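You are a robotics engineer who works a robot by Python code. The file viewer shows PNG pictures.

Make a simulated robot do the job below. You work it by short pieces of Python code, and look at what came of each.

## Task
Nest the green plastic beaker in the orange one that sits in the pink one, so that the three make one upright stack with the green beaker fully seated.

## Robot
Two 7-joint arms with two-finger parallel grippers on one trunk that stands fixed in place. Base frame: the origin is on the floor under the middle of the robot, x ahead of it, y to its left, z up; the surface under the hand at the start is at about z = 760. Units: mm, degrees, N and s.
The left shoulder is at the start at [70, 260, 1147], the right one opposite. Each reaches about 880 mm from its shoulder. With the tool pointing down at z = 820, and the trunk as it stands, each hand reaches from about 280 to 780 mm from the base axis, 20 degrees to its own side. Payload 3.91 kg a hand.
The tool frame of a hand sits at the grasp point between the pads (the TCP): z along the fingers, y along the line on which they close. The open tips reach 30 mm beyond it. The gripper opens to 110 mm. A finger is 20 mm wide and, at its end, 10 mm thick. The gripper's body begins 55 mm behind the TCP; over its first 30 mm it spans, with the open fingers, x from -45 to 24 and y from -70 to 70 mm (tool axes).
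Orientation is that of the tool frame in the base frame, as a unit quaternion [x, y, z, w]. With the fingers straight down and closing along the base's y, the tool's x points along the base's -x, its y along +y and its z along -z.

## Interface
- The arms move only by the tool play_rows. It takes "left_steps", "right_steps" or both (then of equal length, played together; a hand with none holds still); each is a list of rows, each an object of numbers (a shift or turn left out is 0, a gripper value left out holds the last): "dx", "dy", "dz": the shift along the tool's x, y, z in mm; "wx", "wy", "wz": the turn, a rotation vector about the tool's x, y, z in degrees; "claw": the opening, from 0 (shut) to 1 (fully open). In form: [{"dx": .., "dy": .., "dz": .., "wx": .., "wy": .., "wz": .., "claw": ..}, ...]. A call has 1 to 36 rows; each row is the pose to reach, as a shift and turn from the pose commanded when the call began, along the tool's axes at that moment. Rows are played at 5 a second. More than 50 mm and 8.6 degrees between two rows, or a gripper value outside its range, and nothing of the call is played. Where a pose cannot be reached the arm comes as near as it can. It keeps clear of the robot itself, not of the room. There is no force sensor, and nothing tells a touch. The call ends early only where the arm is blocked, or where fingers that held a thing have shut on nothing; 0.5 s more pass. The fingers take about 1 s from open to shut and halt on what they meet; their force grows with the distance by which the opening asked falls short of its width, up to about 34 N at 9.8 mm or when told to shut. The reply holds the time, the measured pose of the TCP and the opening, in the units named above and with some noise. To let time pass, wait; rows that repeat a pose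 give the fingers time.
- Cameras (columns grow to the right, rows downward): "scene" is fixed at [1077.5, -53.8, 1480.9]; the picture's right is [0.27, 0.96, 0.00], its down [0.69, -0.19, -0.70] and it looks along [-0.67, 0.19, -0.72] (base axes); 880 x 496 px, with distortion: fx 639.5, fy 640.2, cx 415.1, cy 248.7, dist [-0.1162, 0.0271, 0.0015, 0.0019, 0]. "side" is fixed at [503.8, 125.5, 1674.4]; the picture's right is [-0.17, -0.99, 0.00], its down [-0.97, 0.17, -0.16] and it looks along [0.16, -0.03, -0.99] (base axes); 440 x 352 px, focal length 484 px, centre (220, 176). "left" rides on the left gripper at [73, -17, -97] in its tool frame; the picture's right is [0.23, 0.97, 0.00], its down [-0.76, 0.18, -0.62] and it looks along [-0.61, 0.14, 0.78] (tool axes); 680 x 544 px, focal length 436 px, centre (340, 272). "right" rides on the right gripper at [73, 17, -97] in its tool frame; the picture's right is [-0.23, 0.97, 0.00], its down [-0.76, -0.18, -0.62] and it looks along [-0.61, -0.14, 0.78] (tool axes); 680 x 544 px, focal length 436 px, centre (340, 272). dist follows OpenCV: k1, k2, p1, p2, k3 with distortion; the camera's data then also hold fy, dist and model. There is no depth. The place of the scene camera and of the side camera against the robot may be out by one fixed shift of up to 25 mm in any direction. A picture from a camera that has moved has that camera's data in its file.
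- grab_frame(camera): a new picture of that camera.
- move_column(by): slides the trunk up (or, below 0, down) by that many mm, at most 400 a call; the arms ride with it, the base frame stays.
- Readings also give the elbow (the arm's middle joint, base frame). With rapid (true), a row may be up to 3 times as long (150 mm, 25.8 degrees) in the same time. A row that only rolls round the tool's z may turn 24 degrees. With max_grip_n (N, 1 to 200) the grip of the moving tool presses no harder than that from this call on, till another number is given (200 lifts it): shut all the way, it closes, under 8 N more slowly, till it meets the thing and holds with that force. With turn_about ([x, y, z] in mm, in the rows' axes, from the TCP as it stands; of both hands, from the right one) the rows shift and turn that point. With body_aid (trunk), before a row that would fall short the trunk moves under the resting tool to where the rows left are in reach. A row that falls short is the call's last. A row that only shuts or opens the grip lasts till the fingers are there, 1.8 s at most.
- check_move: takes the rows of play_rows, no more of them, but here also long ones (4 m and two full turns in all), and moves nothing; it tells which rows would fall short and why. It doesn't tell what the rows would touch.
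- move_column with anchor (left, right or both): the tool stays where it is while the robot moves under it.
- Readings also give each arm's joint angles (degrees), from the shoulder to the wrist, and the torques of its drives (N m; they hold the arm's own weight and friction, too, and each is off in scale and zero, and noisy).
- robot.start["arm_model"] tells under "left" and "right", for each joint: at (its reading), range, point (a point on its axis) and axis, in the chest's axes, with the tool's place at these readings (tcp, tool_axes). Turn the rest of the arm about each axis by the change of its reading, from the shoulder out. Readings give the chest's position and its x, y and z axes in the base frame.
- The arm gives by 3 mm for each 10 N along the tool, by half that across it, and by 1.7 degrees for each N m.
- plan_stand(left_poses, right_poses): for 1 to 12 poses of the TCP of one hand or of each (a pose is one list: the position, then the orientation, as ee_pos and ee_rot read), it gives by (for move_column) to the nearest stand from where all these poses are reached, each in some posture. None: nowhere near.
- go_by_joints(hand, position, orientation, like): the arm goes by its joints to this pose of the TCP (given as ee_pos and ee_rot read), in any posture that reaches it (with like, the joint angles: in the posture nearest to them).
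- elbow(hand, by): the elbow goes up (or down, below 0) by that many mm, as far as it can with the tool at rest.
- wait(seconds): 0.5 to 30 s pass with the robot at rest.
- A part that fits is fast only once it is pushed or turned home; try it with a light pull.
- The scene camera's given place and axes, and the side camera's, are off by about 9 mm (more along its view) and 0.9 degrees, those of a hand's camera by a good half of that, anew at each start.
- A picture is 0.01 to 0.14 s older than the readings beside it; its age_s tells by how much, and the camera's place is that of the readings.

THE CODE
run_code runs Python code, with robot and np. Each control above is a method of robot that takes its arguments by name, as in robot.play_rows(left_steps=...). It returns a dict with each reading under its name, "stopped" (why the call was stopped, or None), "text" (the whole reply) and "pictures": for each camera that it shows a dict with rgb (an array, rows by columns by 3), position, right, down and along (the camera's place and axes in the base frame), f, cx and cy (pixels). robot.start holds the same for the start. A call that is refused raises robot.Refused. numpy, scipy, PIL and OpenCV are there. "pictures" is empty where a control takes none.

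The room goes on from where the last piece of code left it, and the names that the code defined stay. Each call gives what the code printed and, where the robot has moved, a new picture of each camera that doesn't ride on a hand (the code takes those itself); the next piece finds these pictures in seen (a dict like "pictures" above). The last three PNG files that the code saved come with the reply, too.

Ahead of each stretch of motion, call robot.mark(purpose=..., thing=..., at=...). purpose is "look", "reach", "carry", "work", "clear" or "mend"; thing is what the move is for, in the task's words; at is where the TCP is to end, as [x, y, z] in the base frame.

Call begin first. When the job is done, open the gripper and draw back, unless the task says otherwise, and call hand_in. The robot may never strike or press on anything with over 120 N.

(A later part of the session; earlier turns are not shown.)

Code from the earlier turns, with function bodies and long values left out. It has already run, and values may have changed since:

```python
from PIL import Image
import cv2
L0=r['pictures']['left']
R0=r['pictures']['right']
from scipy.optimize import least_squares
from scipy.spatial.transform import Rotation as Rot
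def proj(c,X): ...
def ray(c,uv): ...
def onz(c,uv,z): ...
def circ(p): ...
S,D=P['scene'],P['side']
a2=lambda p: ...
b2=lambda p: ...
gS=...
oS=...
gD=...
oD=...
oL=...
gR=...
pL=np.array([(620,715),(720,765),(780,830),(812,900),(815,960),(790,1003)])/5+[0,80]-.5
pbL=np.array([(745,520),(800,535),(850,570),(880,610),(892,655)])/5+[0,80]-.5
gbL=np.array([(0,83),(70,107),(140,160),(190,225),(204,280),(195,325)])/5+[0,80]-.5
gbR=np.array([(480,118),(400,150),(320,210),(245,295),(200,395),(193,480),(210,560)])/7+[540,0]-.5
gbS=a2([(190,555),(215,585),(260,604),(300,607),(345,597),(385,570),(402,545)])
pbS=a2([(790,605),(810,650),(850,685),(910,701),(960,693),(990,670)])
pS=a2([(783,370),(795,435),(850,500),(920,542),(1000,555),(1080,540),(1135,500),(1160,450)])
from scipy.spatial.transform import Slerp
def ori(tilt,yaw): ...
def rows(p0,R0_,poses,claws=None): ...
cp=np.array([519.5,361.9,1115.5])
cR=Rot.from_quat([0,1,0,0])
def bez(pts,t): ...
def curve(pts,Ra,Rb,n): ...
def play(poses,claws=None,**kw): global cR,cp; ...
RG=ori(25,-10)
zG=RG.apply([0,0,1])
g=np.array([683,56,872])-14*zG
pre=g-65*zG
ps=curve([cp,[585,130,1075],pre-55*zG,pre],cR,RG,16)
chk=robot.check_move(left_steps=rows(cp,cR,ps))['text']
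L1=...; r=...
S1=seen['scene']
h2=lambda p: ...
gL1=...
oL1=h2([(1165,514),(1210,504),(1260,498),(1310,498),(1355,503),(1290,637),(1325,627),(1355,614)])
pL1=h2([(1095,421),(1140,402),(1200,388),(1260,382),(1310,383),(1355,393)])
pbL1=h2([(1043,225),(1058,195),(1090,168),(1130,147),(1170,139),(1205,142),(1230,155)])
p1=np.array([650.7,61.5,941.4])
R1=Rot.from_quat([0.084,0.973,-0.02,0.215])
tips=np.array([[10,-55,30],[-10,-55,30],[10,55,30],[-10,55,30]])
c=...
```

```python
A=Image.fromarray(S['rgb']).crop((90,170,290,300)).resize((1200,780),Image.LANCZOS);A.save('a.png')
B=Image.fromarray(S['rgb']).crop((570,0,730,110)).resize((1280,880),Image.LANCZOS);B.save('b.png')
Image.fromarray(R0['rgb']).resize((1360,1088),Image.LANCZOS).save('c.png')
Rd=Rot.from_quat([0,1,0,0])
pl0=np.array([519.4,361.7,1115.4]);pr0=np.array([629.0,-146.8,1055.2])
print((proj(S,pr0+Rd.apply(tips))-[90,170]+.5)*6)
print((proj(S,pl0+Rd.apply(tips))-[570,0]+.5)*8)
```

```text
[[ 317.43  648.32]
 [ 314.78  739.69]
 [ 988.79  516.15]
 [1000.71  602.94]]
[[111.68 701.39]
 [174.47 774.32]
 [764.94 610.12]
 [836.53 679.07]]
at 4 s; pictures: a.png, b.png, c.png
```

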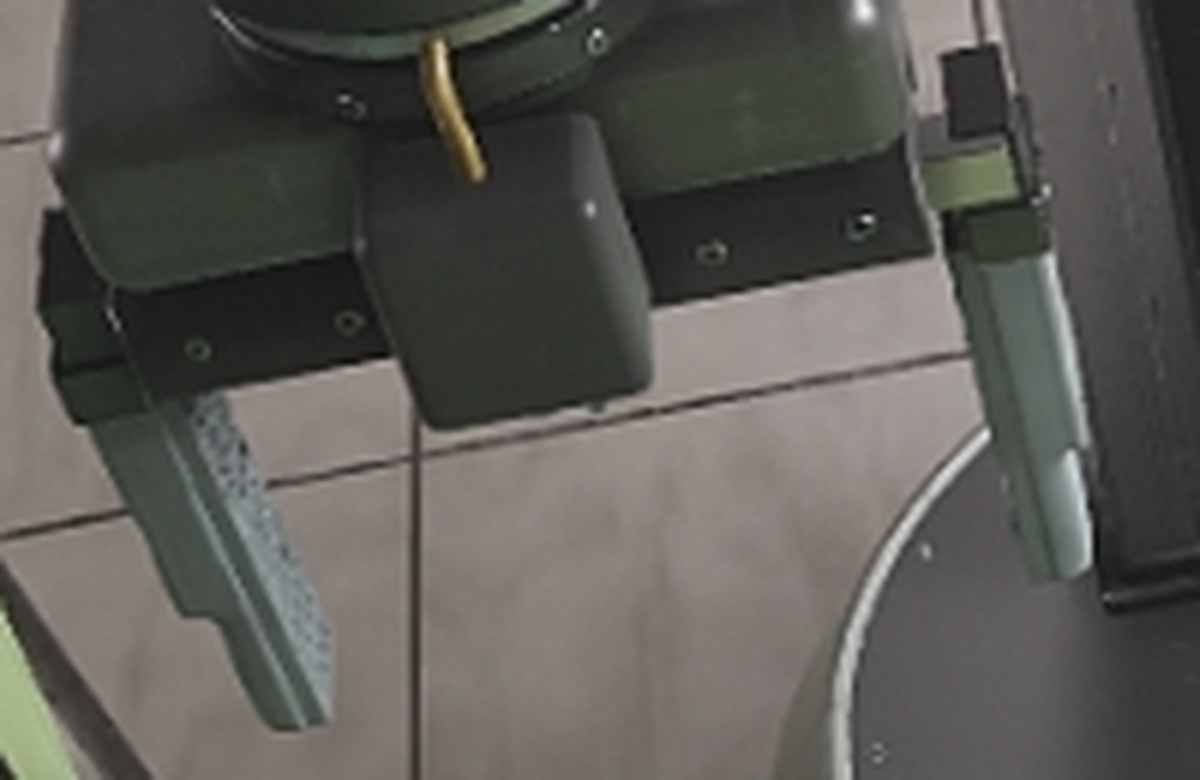

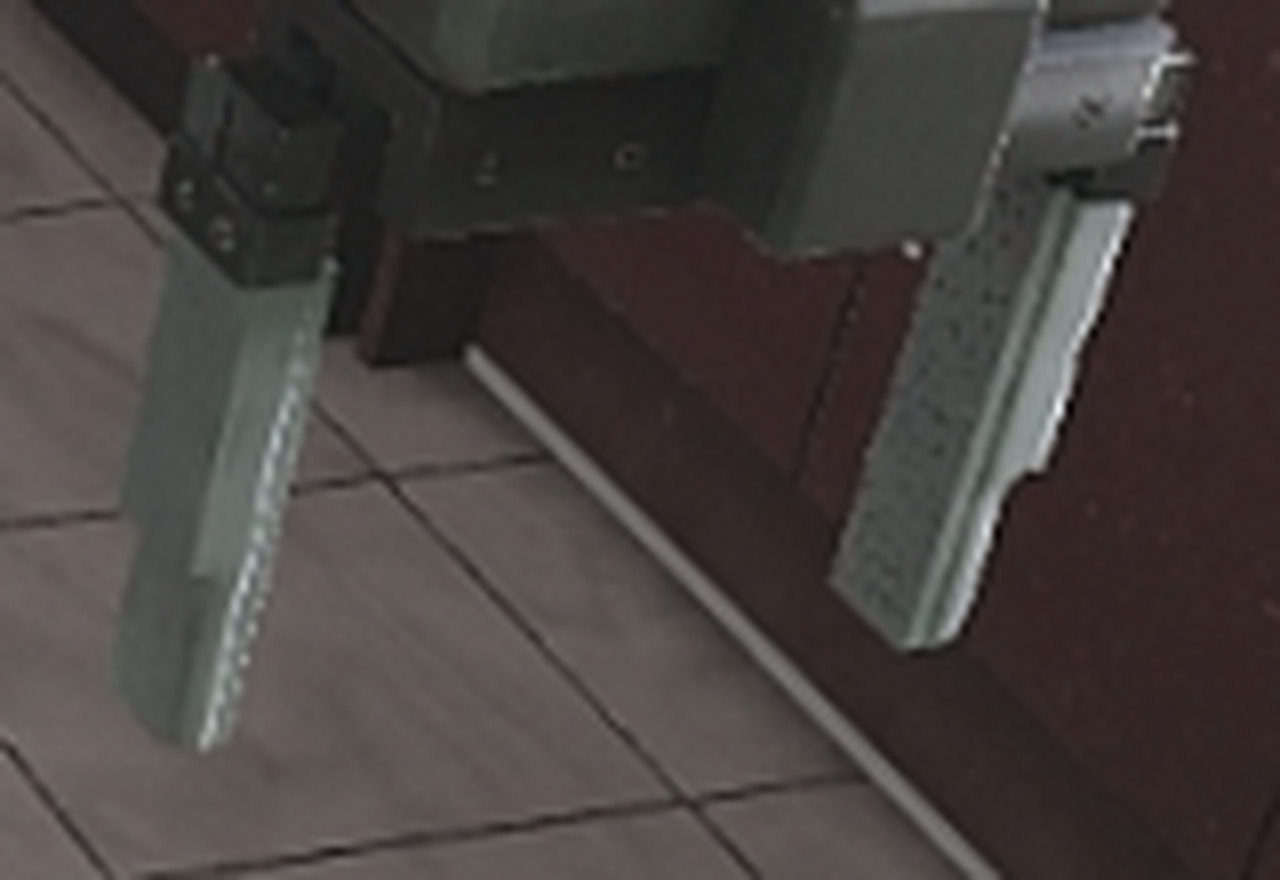

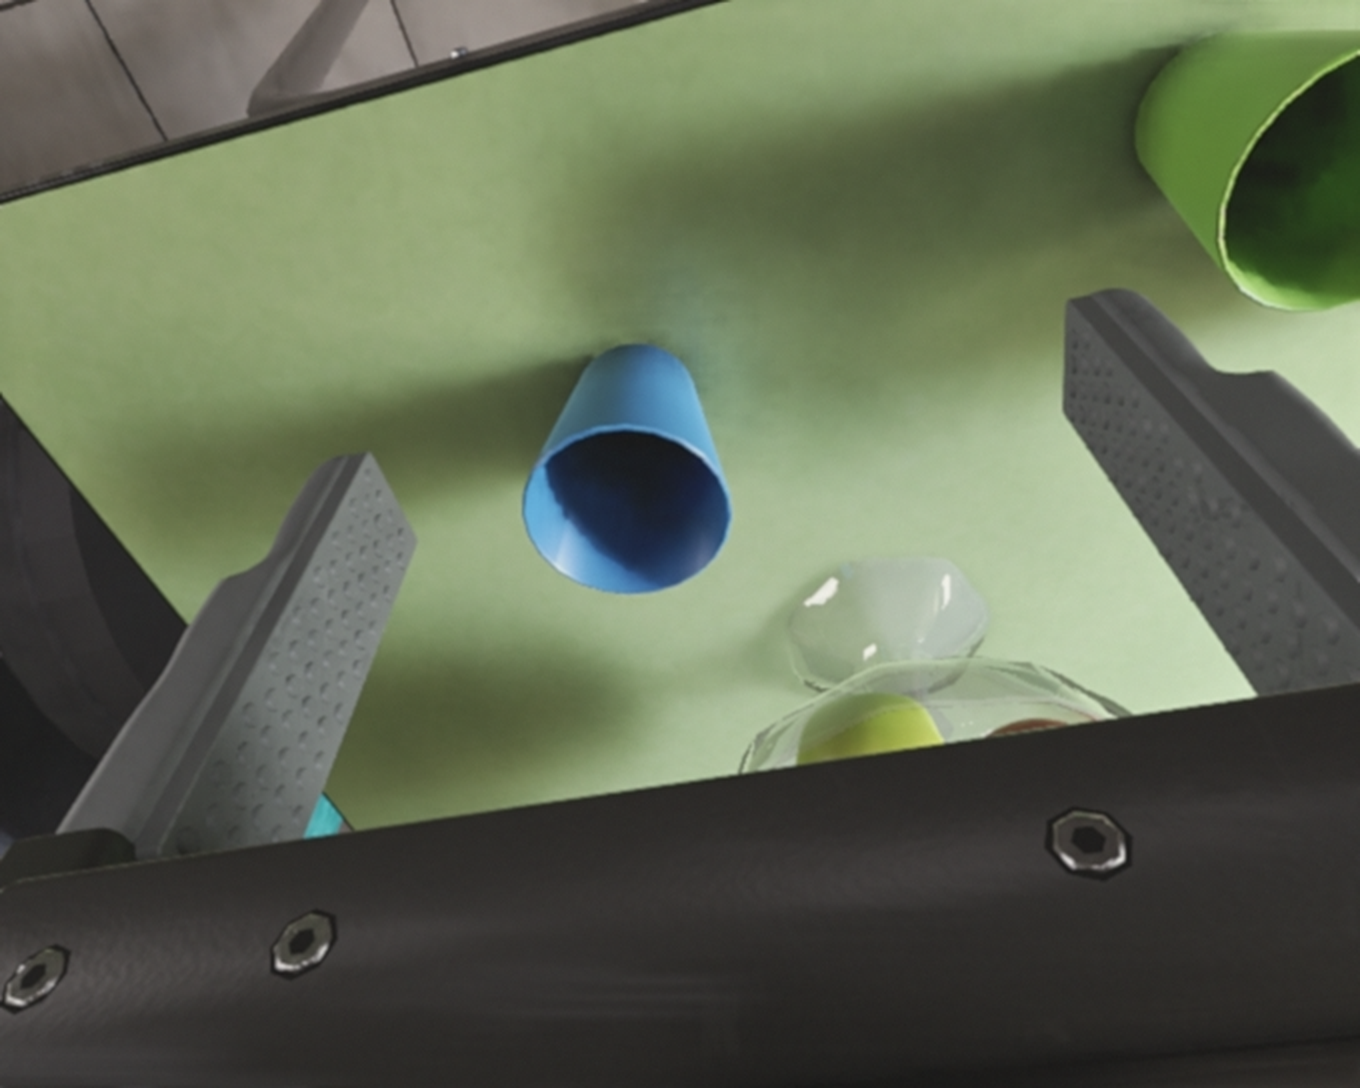

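```python
def adj(c,v,sh=0):
    M=np.array([c['right'],c['down'],c['along']]).T
    o=dict(c);o['position']=c['position']+M@v[:3]+sh
    M=M@Rot.from_rotvec(v[3:6],degrees=True).as_matrix()
    o['right'],o['down'],o['along']=M.T
    return o
TH=np.linspace(0,2*np.pi,361)
def ring(cen,rad,Rm=None):
    q=np.c_[rad*np.cos(TH),rad*np.sin(TH),0*TH]
    return np.array(cen)+(q if Rm is None else Rm.apply(q))
def cres(c,uv,cen,rad,Rm=None):
    q=proj(c,ring(cen,rad,Rm));m=(q[1:]+q[:-1])/2;t=q[1:]-q[:-1];t/=np.linalg.norm(t,axis=1)[:,None]
    i=np.argmin(((uv[:,None]-m[None])**2).sum(2),1);d=uv-m[i]
    return d[:,0]*t[i,1]-d[:,1]*t[i,0]
tL=h2([(290,256),(295,385),(1044,419),(989,516)]);tR=h2([(369,452),(416,540),(1066,301),(1063,411)])
scL=h2([(250,838),(1213,958)]);scR=h2([(303,942),(1089,841)])
tS1=np.array([(260,808),(1048,680),(1072,748)])/8+[335,230]-.5
tSr=np.array([(334,632),(330,722),(1030,582)])/6+[90,170]-.5
tSl=np.array([(226,748),(830,582),(900,652)])/8+[570,0]-.5
bR=h2([(523,505),(538,462),(580,433),(630,425),(685,440),(720,472),(732,512),(718,552),(680,583),(630,594),(580,583),(540,550)])
bS=np.array([(151,485),(158,463),(175,448),(197,442),(218,447),(231,461),(235,478)])-.5
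def f(x):
    vS,vD,vL,vR=x[:24].reshape(4,6);sh=x[24:27]
    gx,gy,ox,oy,zt,H,N,r1,r0,kx,ky,tz,tx,ty,sx,sy,sz,bx,by,px,py=x[27:]
    s,d,l0,l1,rr=adj(S,vS,sh),adj(D,vD,sh),adj(L0,vL),adj(L1,vL),adj(R0,vR)
    T=np.array([[tx,-ty,tz],[-tx,-ty,tz],[tx,ty,tz],[-tx,ty,tz]]);SC=np.array([[sx,-sy,sz],[sx,sy,sz]])
    G=(gx,gy,zt+H);O=(ox,oy,zt+H+N);Pk=(px,py,zt+H)
    e=[cres(s,gS,G,r1),cres(d,gD,G,r1),cres(rr,gR,G,r1),cres(l1,gL1,G,r1)*.6,
       cres(s,oS,O,r1),cres(d,oD,O,r1),cres(l0,oL,O,r1),cres(l1,oL1,O,r1)*.6,
       cres(s,pS,Pk,r1),cres(l0,pL,Pk,r1),cres(l1,pL1,Pk,r1)*.6,
       cres(s,bS,(bx,by,zt+H),r1)*.5,cres(rr,bR,(bx,by,zt+H),r1)*.5]
    e+=[cres(c,u,(gx,gy,zt),r0)*.4 for c,u in((s,gbS),(l0,gbL),(rr,gbR))]
    e+=[cres(c,u,(px,py,zt),r0)*.4 for c,u in((s,pbS),(l0,pbL),(l1,pbL1))]
    K=(kx,ky,zt)
    e+=[.3*(proj(s,K)-(633,303)),.3*(proj(d,K)-(68,225)),.3*(proj(l0,K)-(361,119))]
    e+=[proj(l1,p1+R1.apply(T))-tL,proj(rr,pr0+Rd.apply(T))-tR,.5*(proj(l1,p1+R1.apply(SC))-scL),.5*(proj(rr,pr0+Rd.apply(SC))-scR),
        proj(s,p1+R1.apply(T[1:]))-tS1,proj(s,pr0+Rd.apply(T[[0,1,3]]))-tSr,proj(s,pl0+Rd.apply(T[1:]))-tSl]
    e=[np.ravel(a)/0.6 for a in e]
    e+=[vS/[6,6,12,.6,.6,.6],vD/[6,6,12,.6,.6,.6],vL/[3.5,3.5,8,.4,.4,.4],vR/[3.5,3.5,8,.4,.4,.4],sh/12,[(tz-30)/1,(tx-10)/1,(ty-55)/.7,(zt-760)/6,(px-ox)/1,(py-oy)/1]]
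    return np.concatenate(e)
x0=np.r_[np.zeros(27),680,56,743,191,760,112,26,41,29,600,400,30,10,55,20,30,-65,700,-190,743,191]
sol=least_squares(f,x0,loss='soft_l1',diff_step=None,x_scale=1.0)
X=sol.x;sd=np.sqrt(np.diag(np.linalg.inv(sol.jac.T@sol.jac)))
print(X[:24].reshape(4,6),X[24:27])
for n,a,b in zip('gx,gy,ox,oy,zt,H,N,r1,r0,kx,ky,tz,tx,ty,sx,sy,sz,bx,by,px,py'.split(','),X[27:],sd[27:]):print(n,round(a,1),round(b,1))
print(np.sqrt(np.mean(sol.fun**2)),np.abs(sol.fun).max())
```

```text
[[-2.32 -2.32  2.81 -1.3   0.2  -0.47]
 [-0.99 -0.68 -0.74 -0.16 -0.23  0.15]
 [ 0.32  2.78 14.54  0.33  0.24  0.15]
 [-4.37 -1.63  4.4   0.18 -0.23  0.19]] [-8.59 -2.83  5.8 ]
gx 686.4 0.4
gy 56.8 0.2
ox 749.8 0.4
oy 195.3 0.5
zt 760.7 1.5
H 98.7 1.3
N 30.5 0.3
r1 42.6 0.1
r0 29.5 0.7
kx 600.2 2.0
ky 403.8 1.8
tz 30.2 0.8
tx 9.6 0.1
ty 55.8 0.2
sx 22.6 0.6
sy 25.7 0.4
sz -63.0 0.9
bx 757.5 0.7
by -205.0 0.5
px 750.2 0.5
py 195.4 0.5
0.6204519885074238 4.04395168906954
at 4 s; pictures: none, as the robot has not moved
```

```python
vS,vD,vL,vR=X[:24].reshape(4,6);sh=X[24:27]
Sc,Dc=adj(S,vS,sh),adj(D,vD,sh)
G=np.array([686.4,56.8,859.4]);O=np.array([749.9,195.3,889.9]);r1=42.6;r0=29.5;H=98.7
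off=np.array([-0.3,0.2,2.0])
g=G-11*zG+off
robot.mark(purpose='reach',thing='green plastic beaker',at=(g-off).tolist())
ps=curve([cp,g-30*zG,g],cR,RG,7)
ps.append(ps[-1])
r=play(ps,[None]*7+[0],max_grip_n=12);st2=r
L2=robot.grab_frame(camera='left')['pictures']['left']
S2=robot.grab_frame(camera='scene')['pictures']['scene']
def draw(c,rgb,rings,box,k,name):
    im=np.array(Image.fromarray(rgb).crop(box).resize(((box[2]-box[0])*k,(box[3]-box[1])*k),Image.LANCZOS))
    for q in rings:
        for u in ((proj(c,q[::6])-box[:2]+.5)*k):
            if np.abs(u).max()<5000: cv2.circle(im,(int(round(u[0])),int(round(u[1]))),1,(0,0,255),-1)
    Image.fromarray(im).save(name)
rg=[ring(G,r1),ring(G-[0,0,H],r0),ring(O,r1)]
draw(adj(L2,vL),L2['rgb'],rg,(0,0,680,544),2,'a.png');draw(Sc,S2['rgb'],rg,(350,270,630,470),5,'b.png')
```

```text
None [683.0, 57.0, 870.6] [0.084, 0.973, -0.02, 0.213] 83.1 [98.3, 4.2, -115.9, 70.8, -55.4, -5.2, 149.2] [18.89, -0.31, 4.87, -2.86, 0.71, -0.65, -0.15] cmd [681.52  57.81 871.37] [0.0851, 0.9726, -0.0189, 0.2156] [-0.1, -0.4, 1147.9]
at 8 s; pictures: scene, side, a.png, b.png
```

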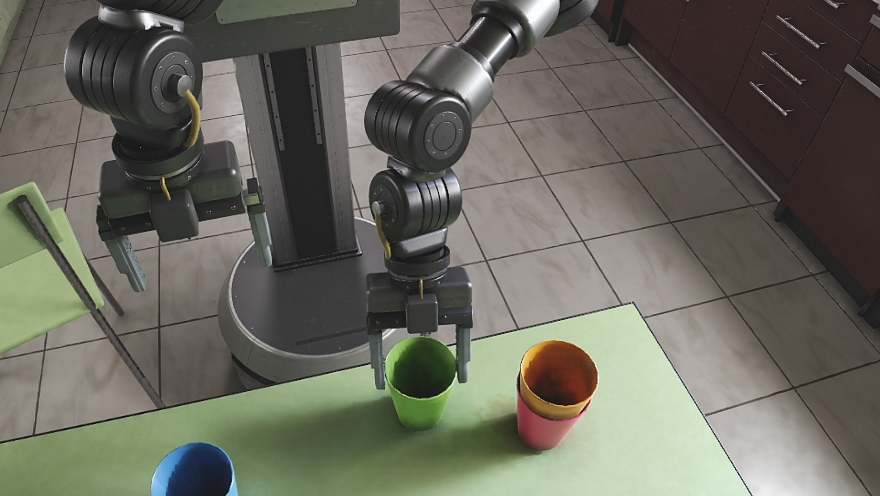

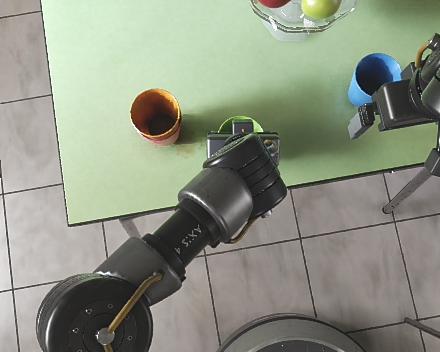

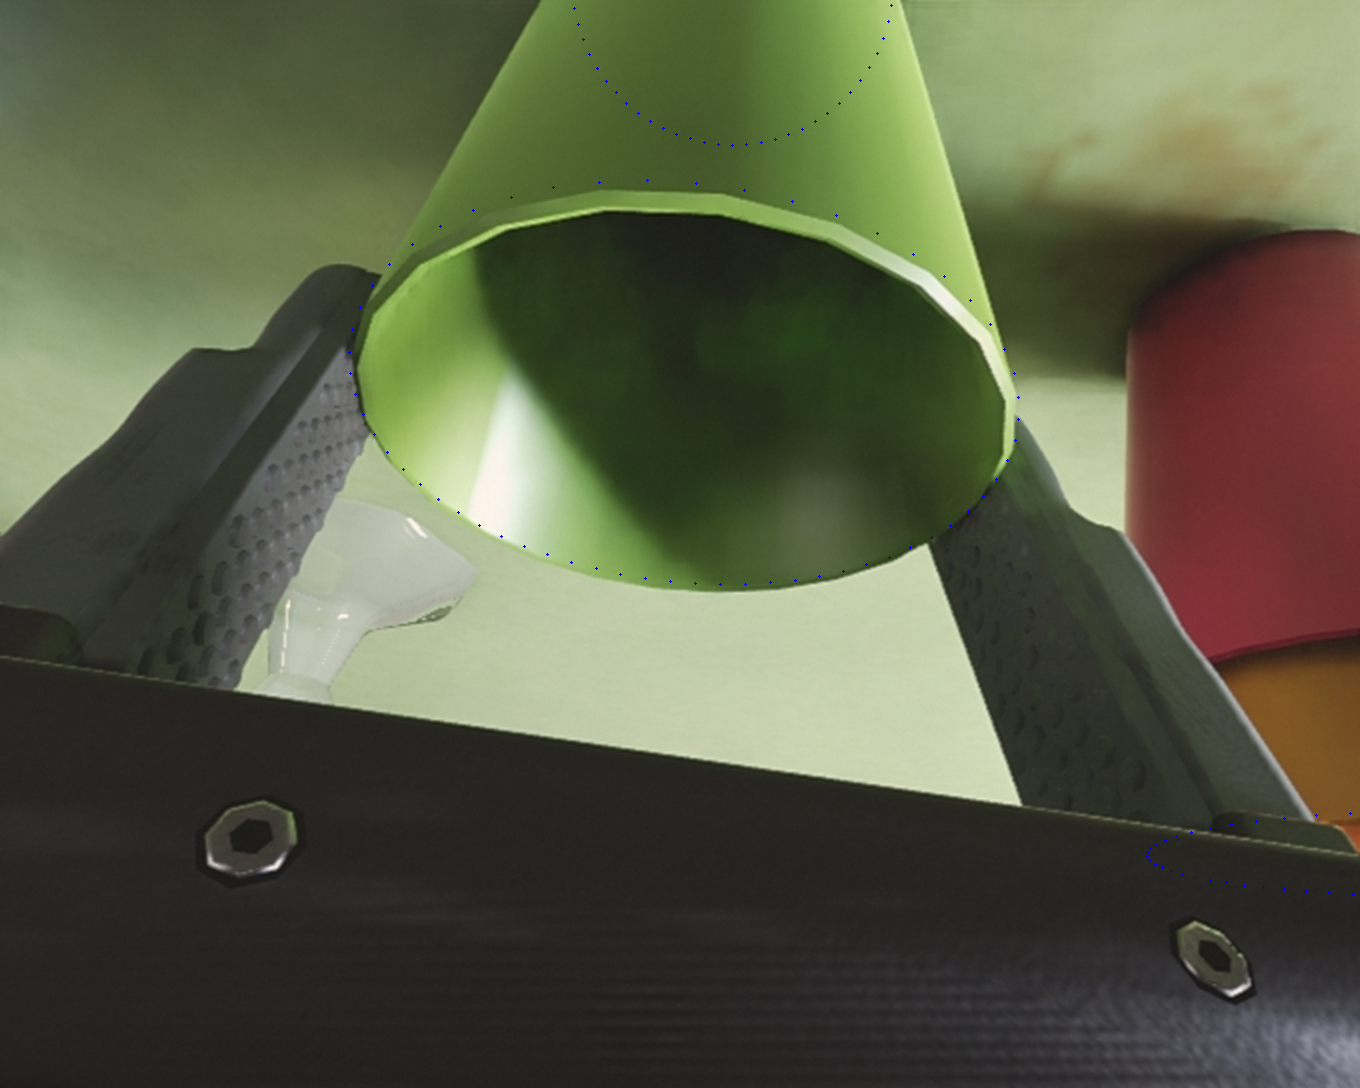

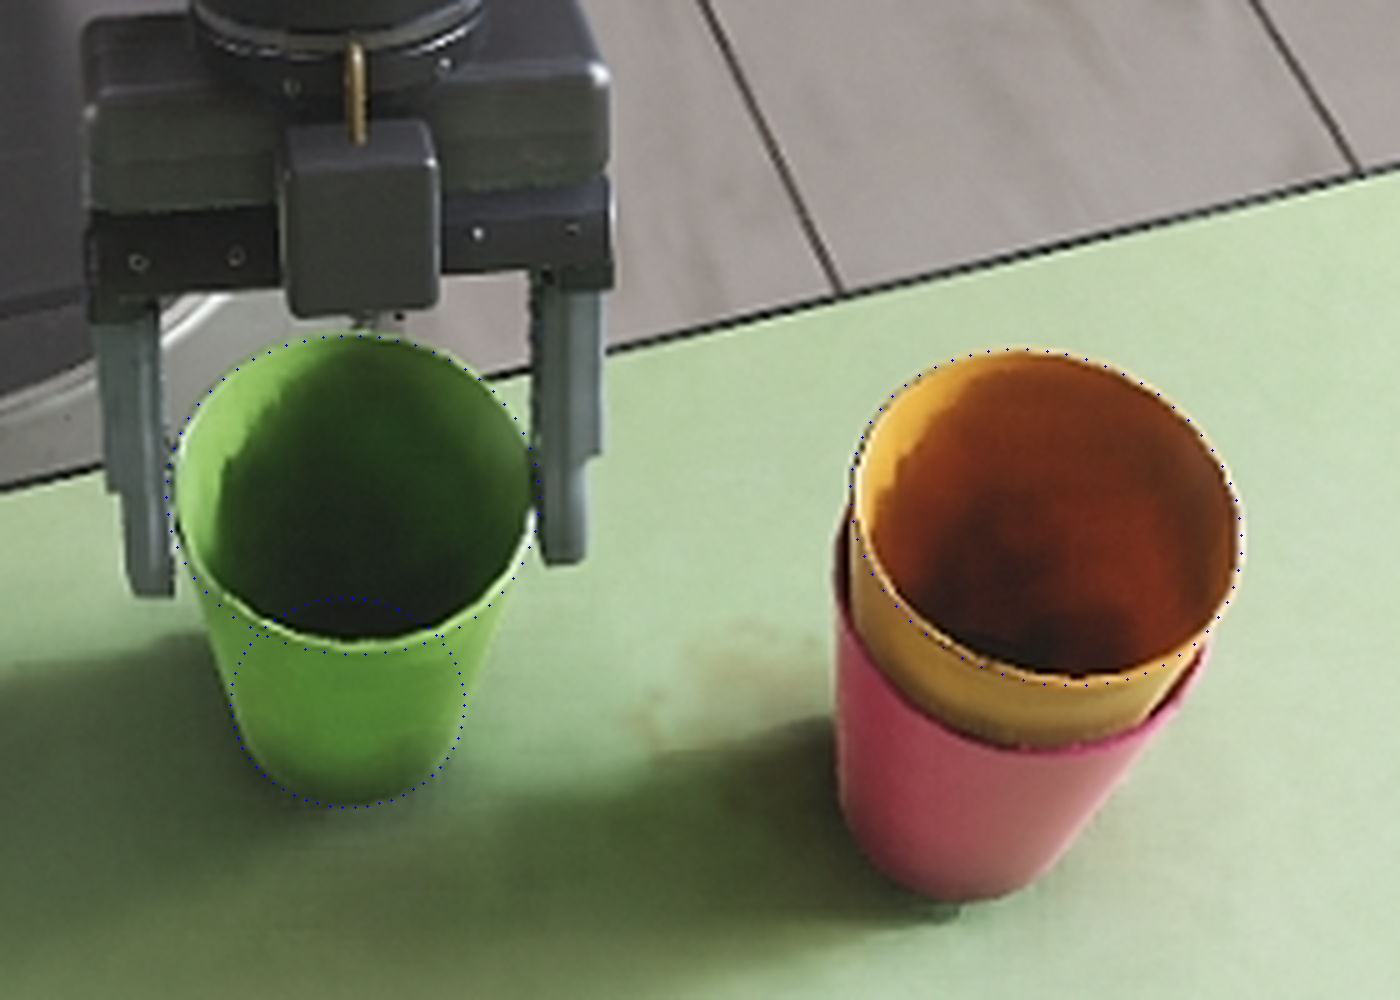

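```python
gcmd=cp.copy()
dxy=np.r_[(O-G)[:2],0]
hov=gcmd+dxy+[0,0,146]
ps=curve([cp,cp+[0,0,150],cp+dxy*0.35+[0,0,195],hov],cR,RG,16)
for p,_ in ps:
    c=G+p-gcmd;print(round(np.hypot(*(c-O)[:2])),round(c[2]-H-O[2]),end=' | ')
chk=robot.check_move(left_steps=rows(cp,cR,ps))['text'];print(chk)
ok=all(np.hypot(*(G+p-gcmd-O)[:2])>100 or (G+p-gcmd)[2]-H-O[2]>14 for p,_ in ps)
if ok and 'every row' in chk:
    robot.mark(purpose='carry',thing='green plastic beaker',at=(gcmd+dxy+[0,0,60]).tolist())
    st3=play(ps)
    L3=robot.grab_frame(camera='left')['pictures']['left']
    S3=robot.grab_frame(camera='scene')['pictures']['scene']
    G3=G+np.array(st3['left_ee_pos'])-st2['left_ee_pos']
    rg=[ring(G3,r1),ring(G3-[0,0,H],r0),ring(O,r1)]
    draw(adj(L3,vL),L3['rgb'],rg,(0,0,680,544),2,'a.png');draw(Sc,S3['rgb'],rg,(480,250,680,470),5,'b.png')
```

```text
152 -126 | 152 -117 | 152 -104 | 151 -86 | 148 -65 | 144 -42 | 137 -18 | 125 5 | 107 24 | 84 34 | 61 36 | 40 32 | 23 27 | 11 22 | 3 18 | 0 17 | every row is in reach
None [745.9, 196.5, 1017.0] [0.084, 0.973, -0.02, 0.213] 83.1 [111.3, 14.1, -118.3, 59.6, -59.6, 14.3, 130.9] [19.36, -1.57, 4.31, -4.47, 0.94, -0.61, -0.08] cmd [ 745.02  196.31 1017.37] [0.0851, 0.9726, -0.0189, 0.2156] [0.1, -0.2, 1148.0]
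at 12 s; pictures: scene, side, a.png, b.png
```

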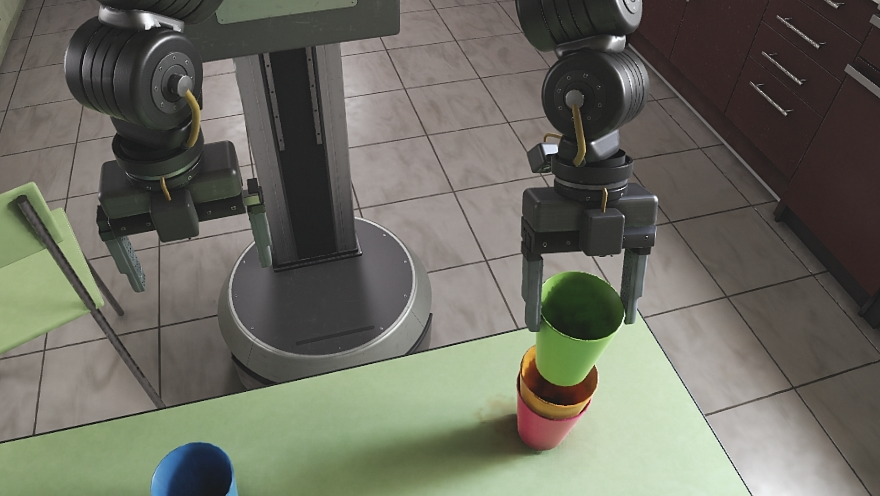

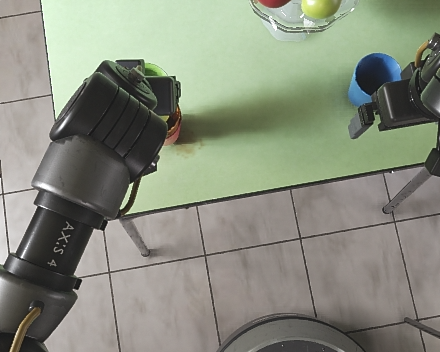

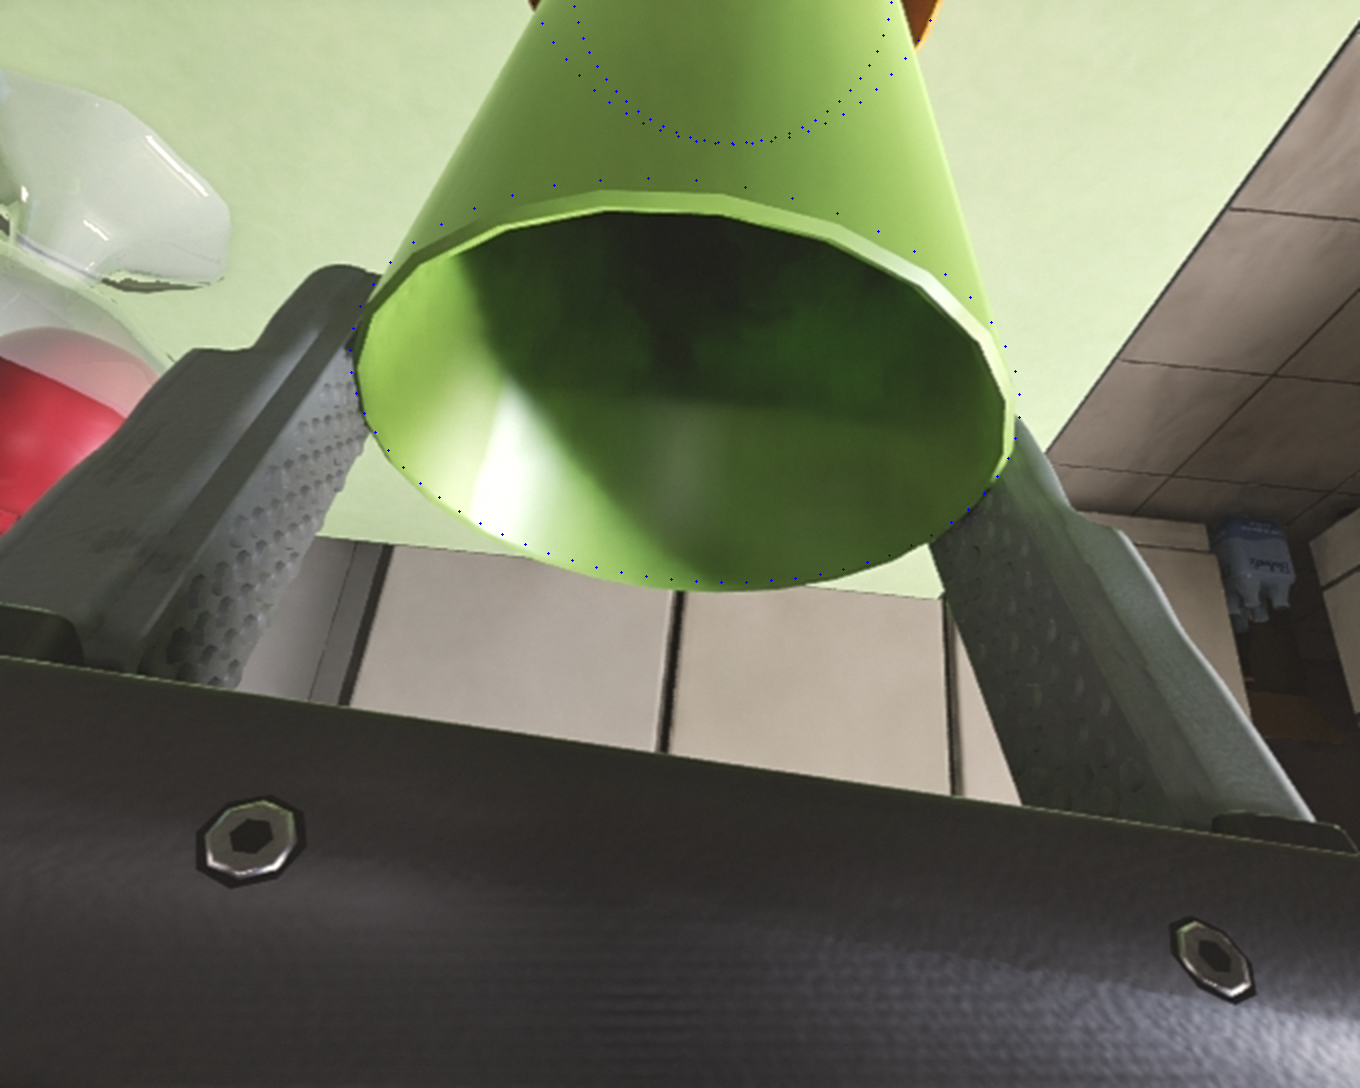

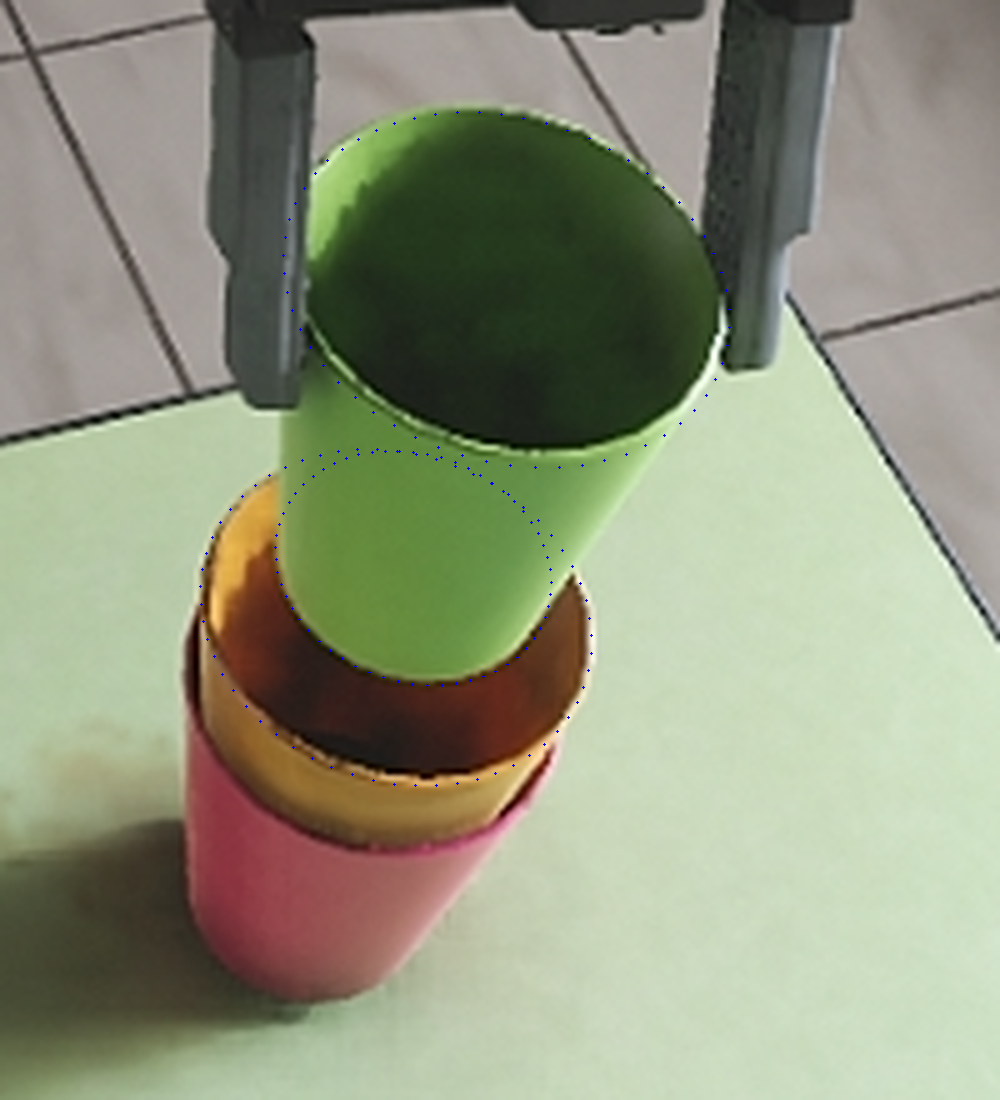

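```python
seat=gcmd+dxy+[0.3,-0.5,58.8]
robot.mark(purpose='carry',thing='green plastic beaker',at=seat.tolist())
st4=play(curve([cp,seat],cR,RG,11))
L4=robot.grab_frame(camera='left')['pictures']['left']
S4=robot.grab_frame(camera='scene')['pictures']['scene']
rg=[ring(O+[0,0,30.5],r1),ring(O,r1),ring(O-[0,0,30.5],r1),ring(O-[0,0,30.5+H],r0)]
draw(adj(L4,vL),L4['rgb'],rg,(0,0,680,544),2,'a.png');draw(Sc,S4['rgb'],rg,(480,270,660,470),6,'b.png')
```

```text
None [745.3, 195.9, 931.8] [0.084, 0.973, -0.02, 0.216] 83.1 [103.5, 15.3, -119.3, 62.0, -53.0, 7.4, 132.4] [18.29, -1.24, 3.7, -3.39, 0.63, -0.59, -0.13] cmd [745.32 195.81 930.17] [0.0851, 0.9726, -0.0189, 0.2156] [-1.3, -0.0, 1147.5]
at 14 s; pictures: scene, side, a.png, b.png
```

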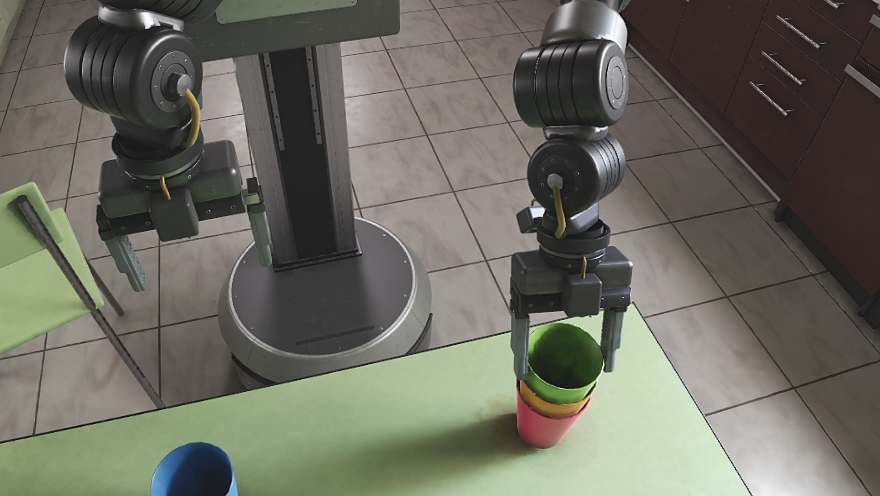

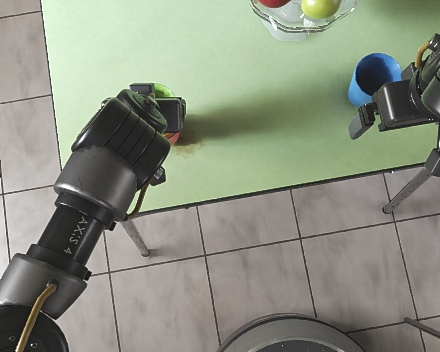

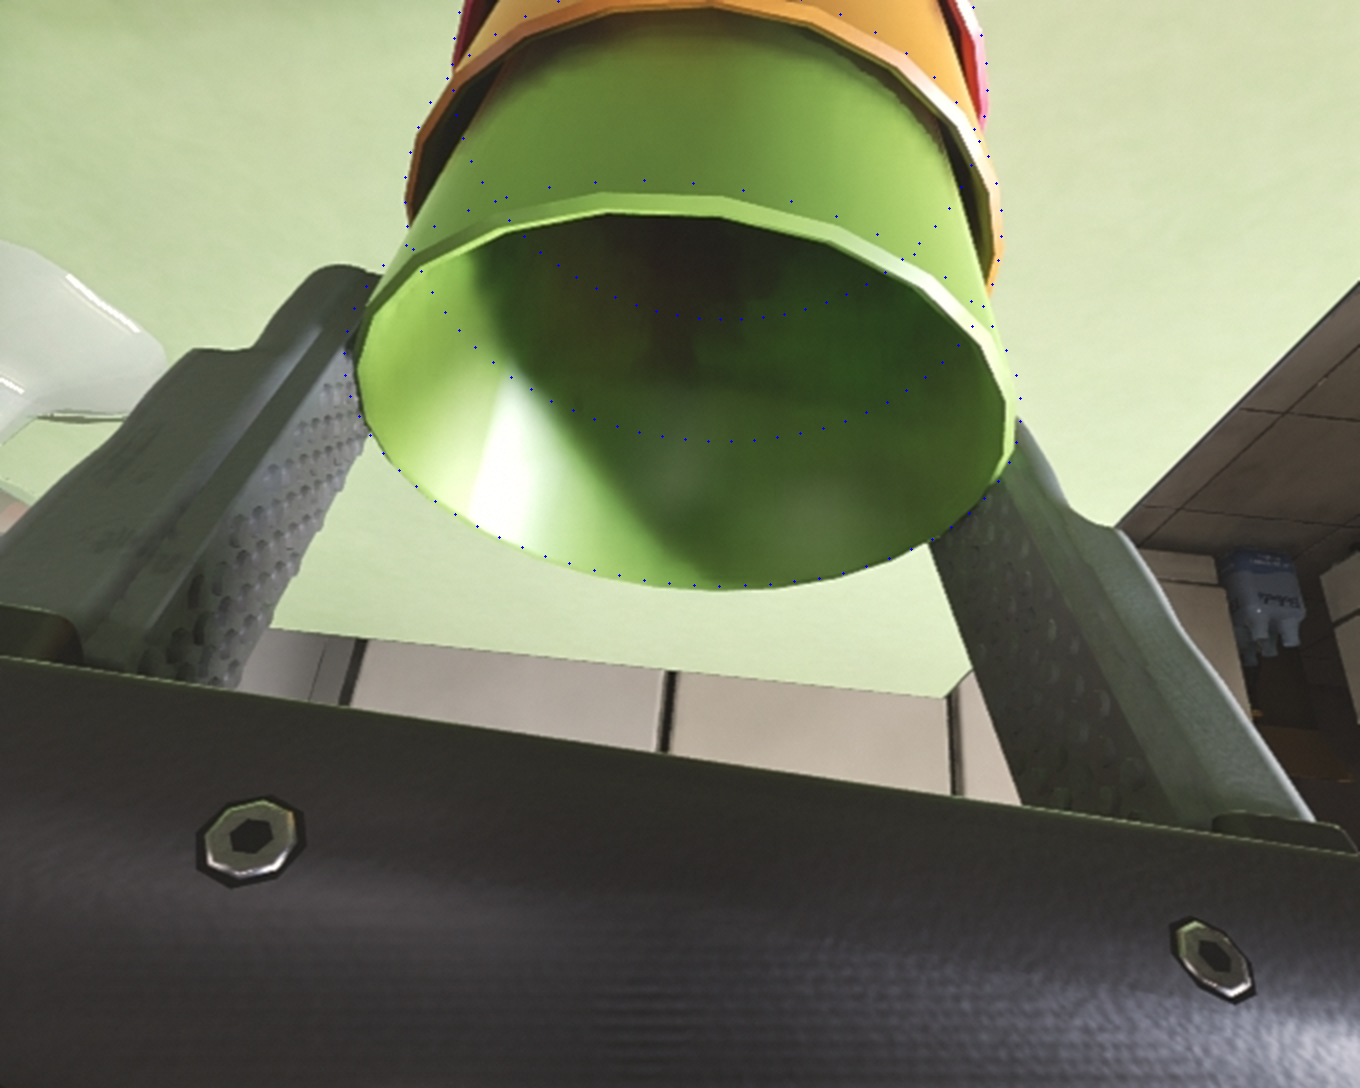

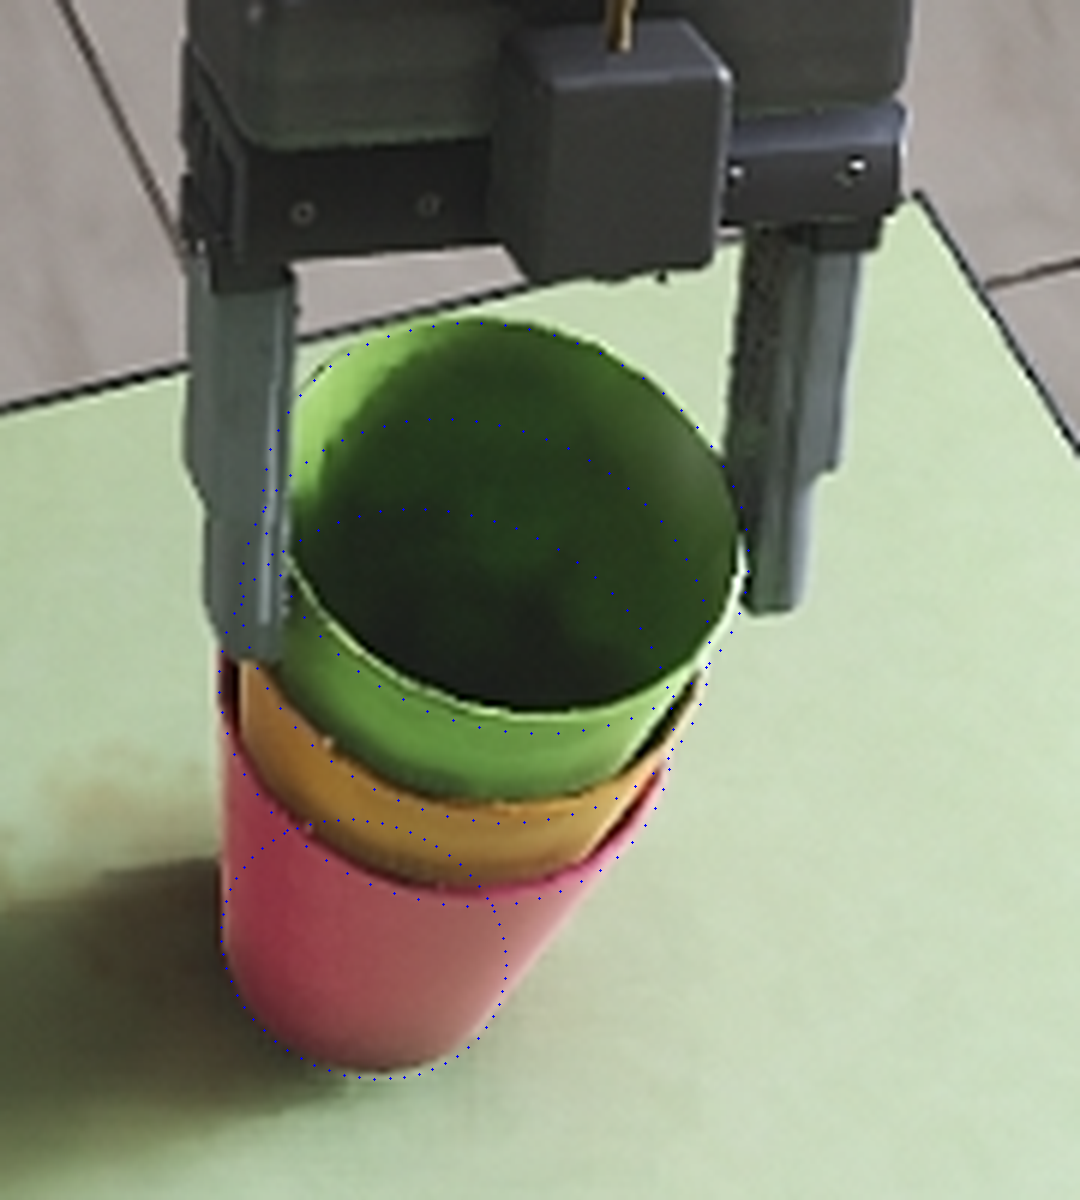

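```python
end=cp-90*zG+[-70,10,40]
ps=[(cp.copy(),RG)]+curve([cp,cp-70*zG,end],cR,RG,9)
chk=robot.check_move(left_steps=rows(cp,cR,ps))['text'];print(chk)
robot.mark(purpose='clear',thing='green plastic beaker',at=end.tolist())
st5=play(ps,[1]+[None]*9)
L5=robot.grab_frame(camera='left')['pictures']['left']
S5=robot.grab_frame(camera='scene')['pictures']['scene']
draw(adj(L5,vL),L5['rgb'],rg,(0,0,680,544),2,'a.png');draw(Sc,S5['rgb'],rg,(480,270,660,470),6,'b.png')
```

```text
every row is in reach
None [637.5, 213.5, 1051.5] [0.084, 0.973, -0.02, 0.216] 110.1 [119.8, 28.4, -111.8, 94.0, -66.4, 4.9, 146.7] [16.29, -4.51, 5.65, -4.31, 0.73, -0.61, -0.09] cmd [ 637.86  212.41 1051.74] [0.0851, 0.9726, -0.0189, 0.2156] [0.8, -0.0, 1146.7]
at 17 s; pictures: scene, side, a.png, b.png
```

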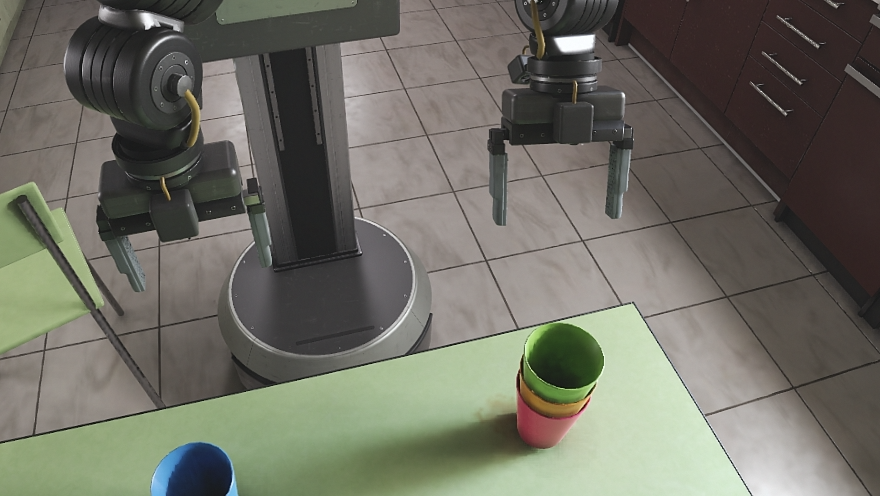

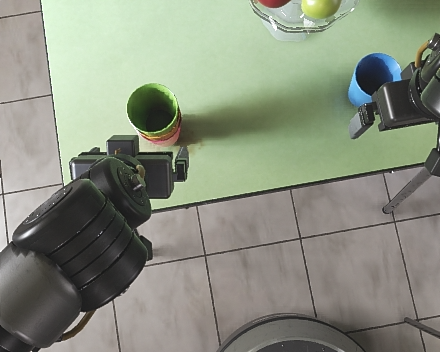

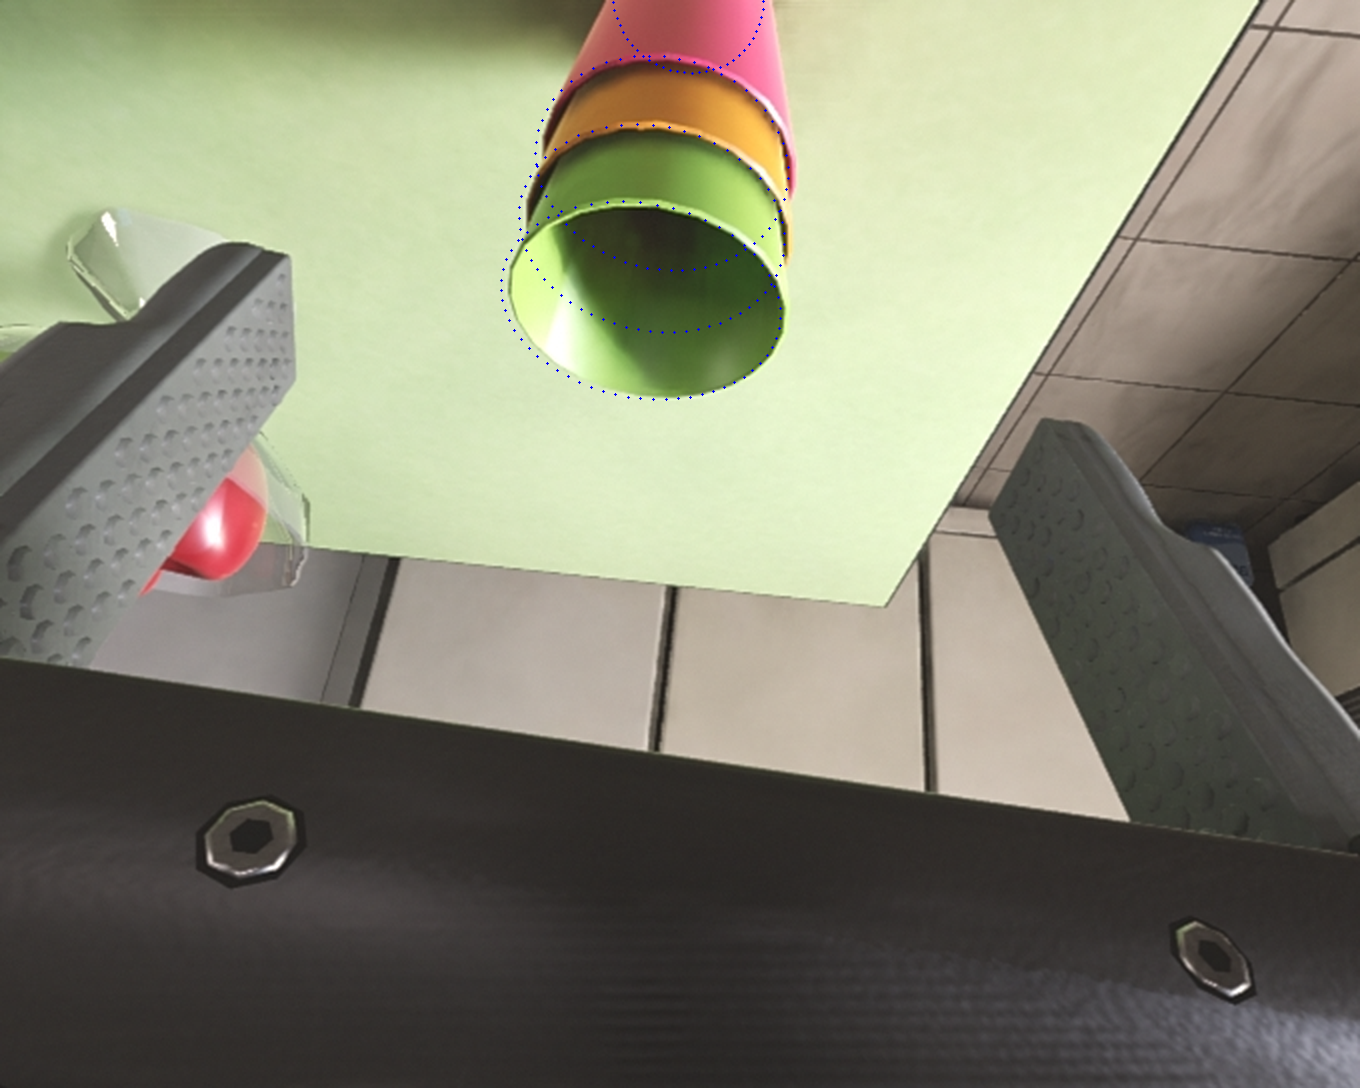

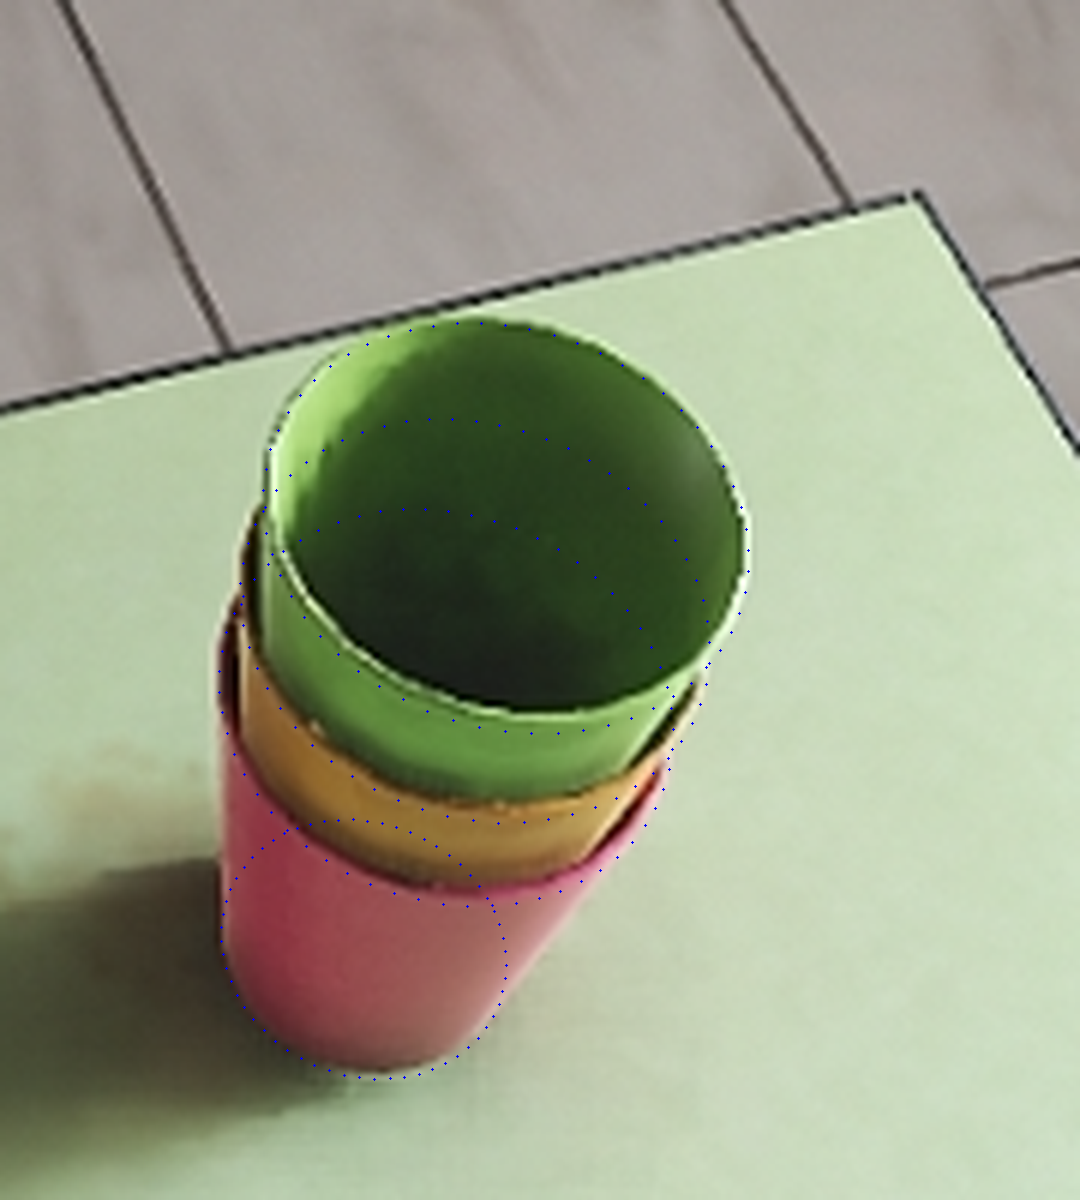

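Request:
hand_in()

```text
Handed in.
```

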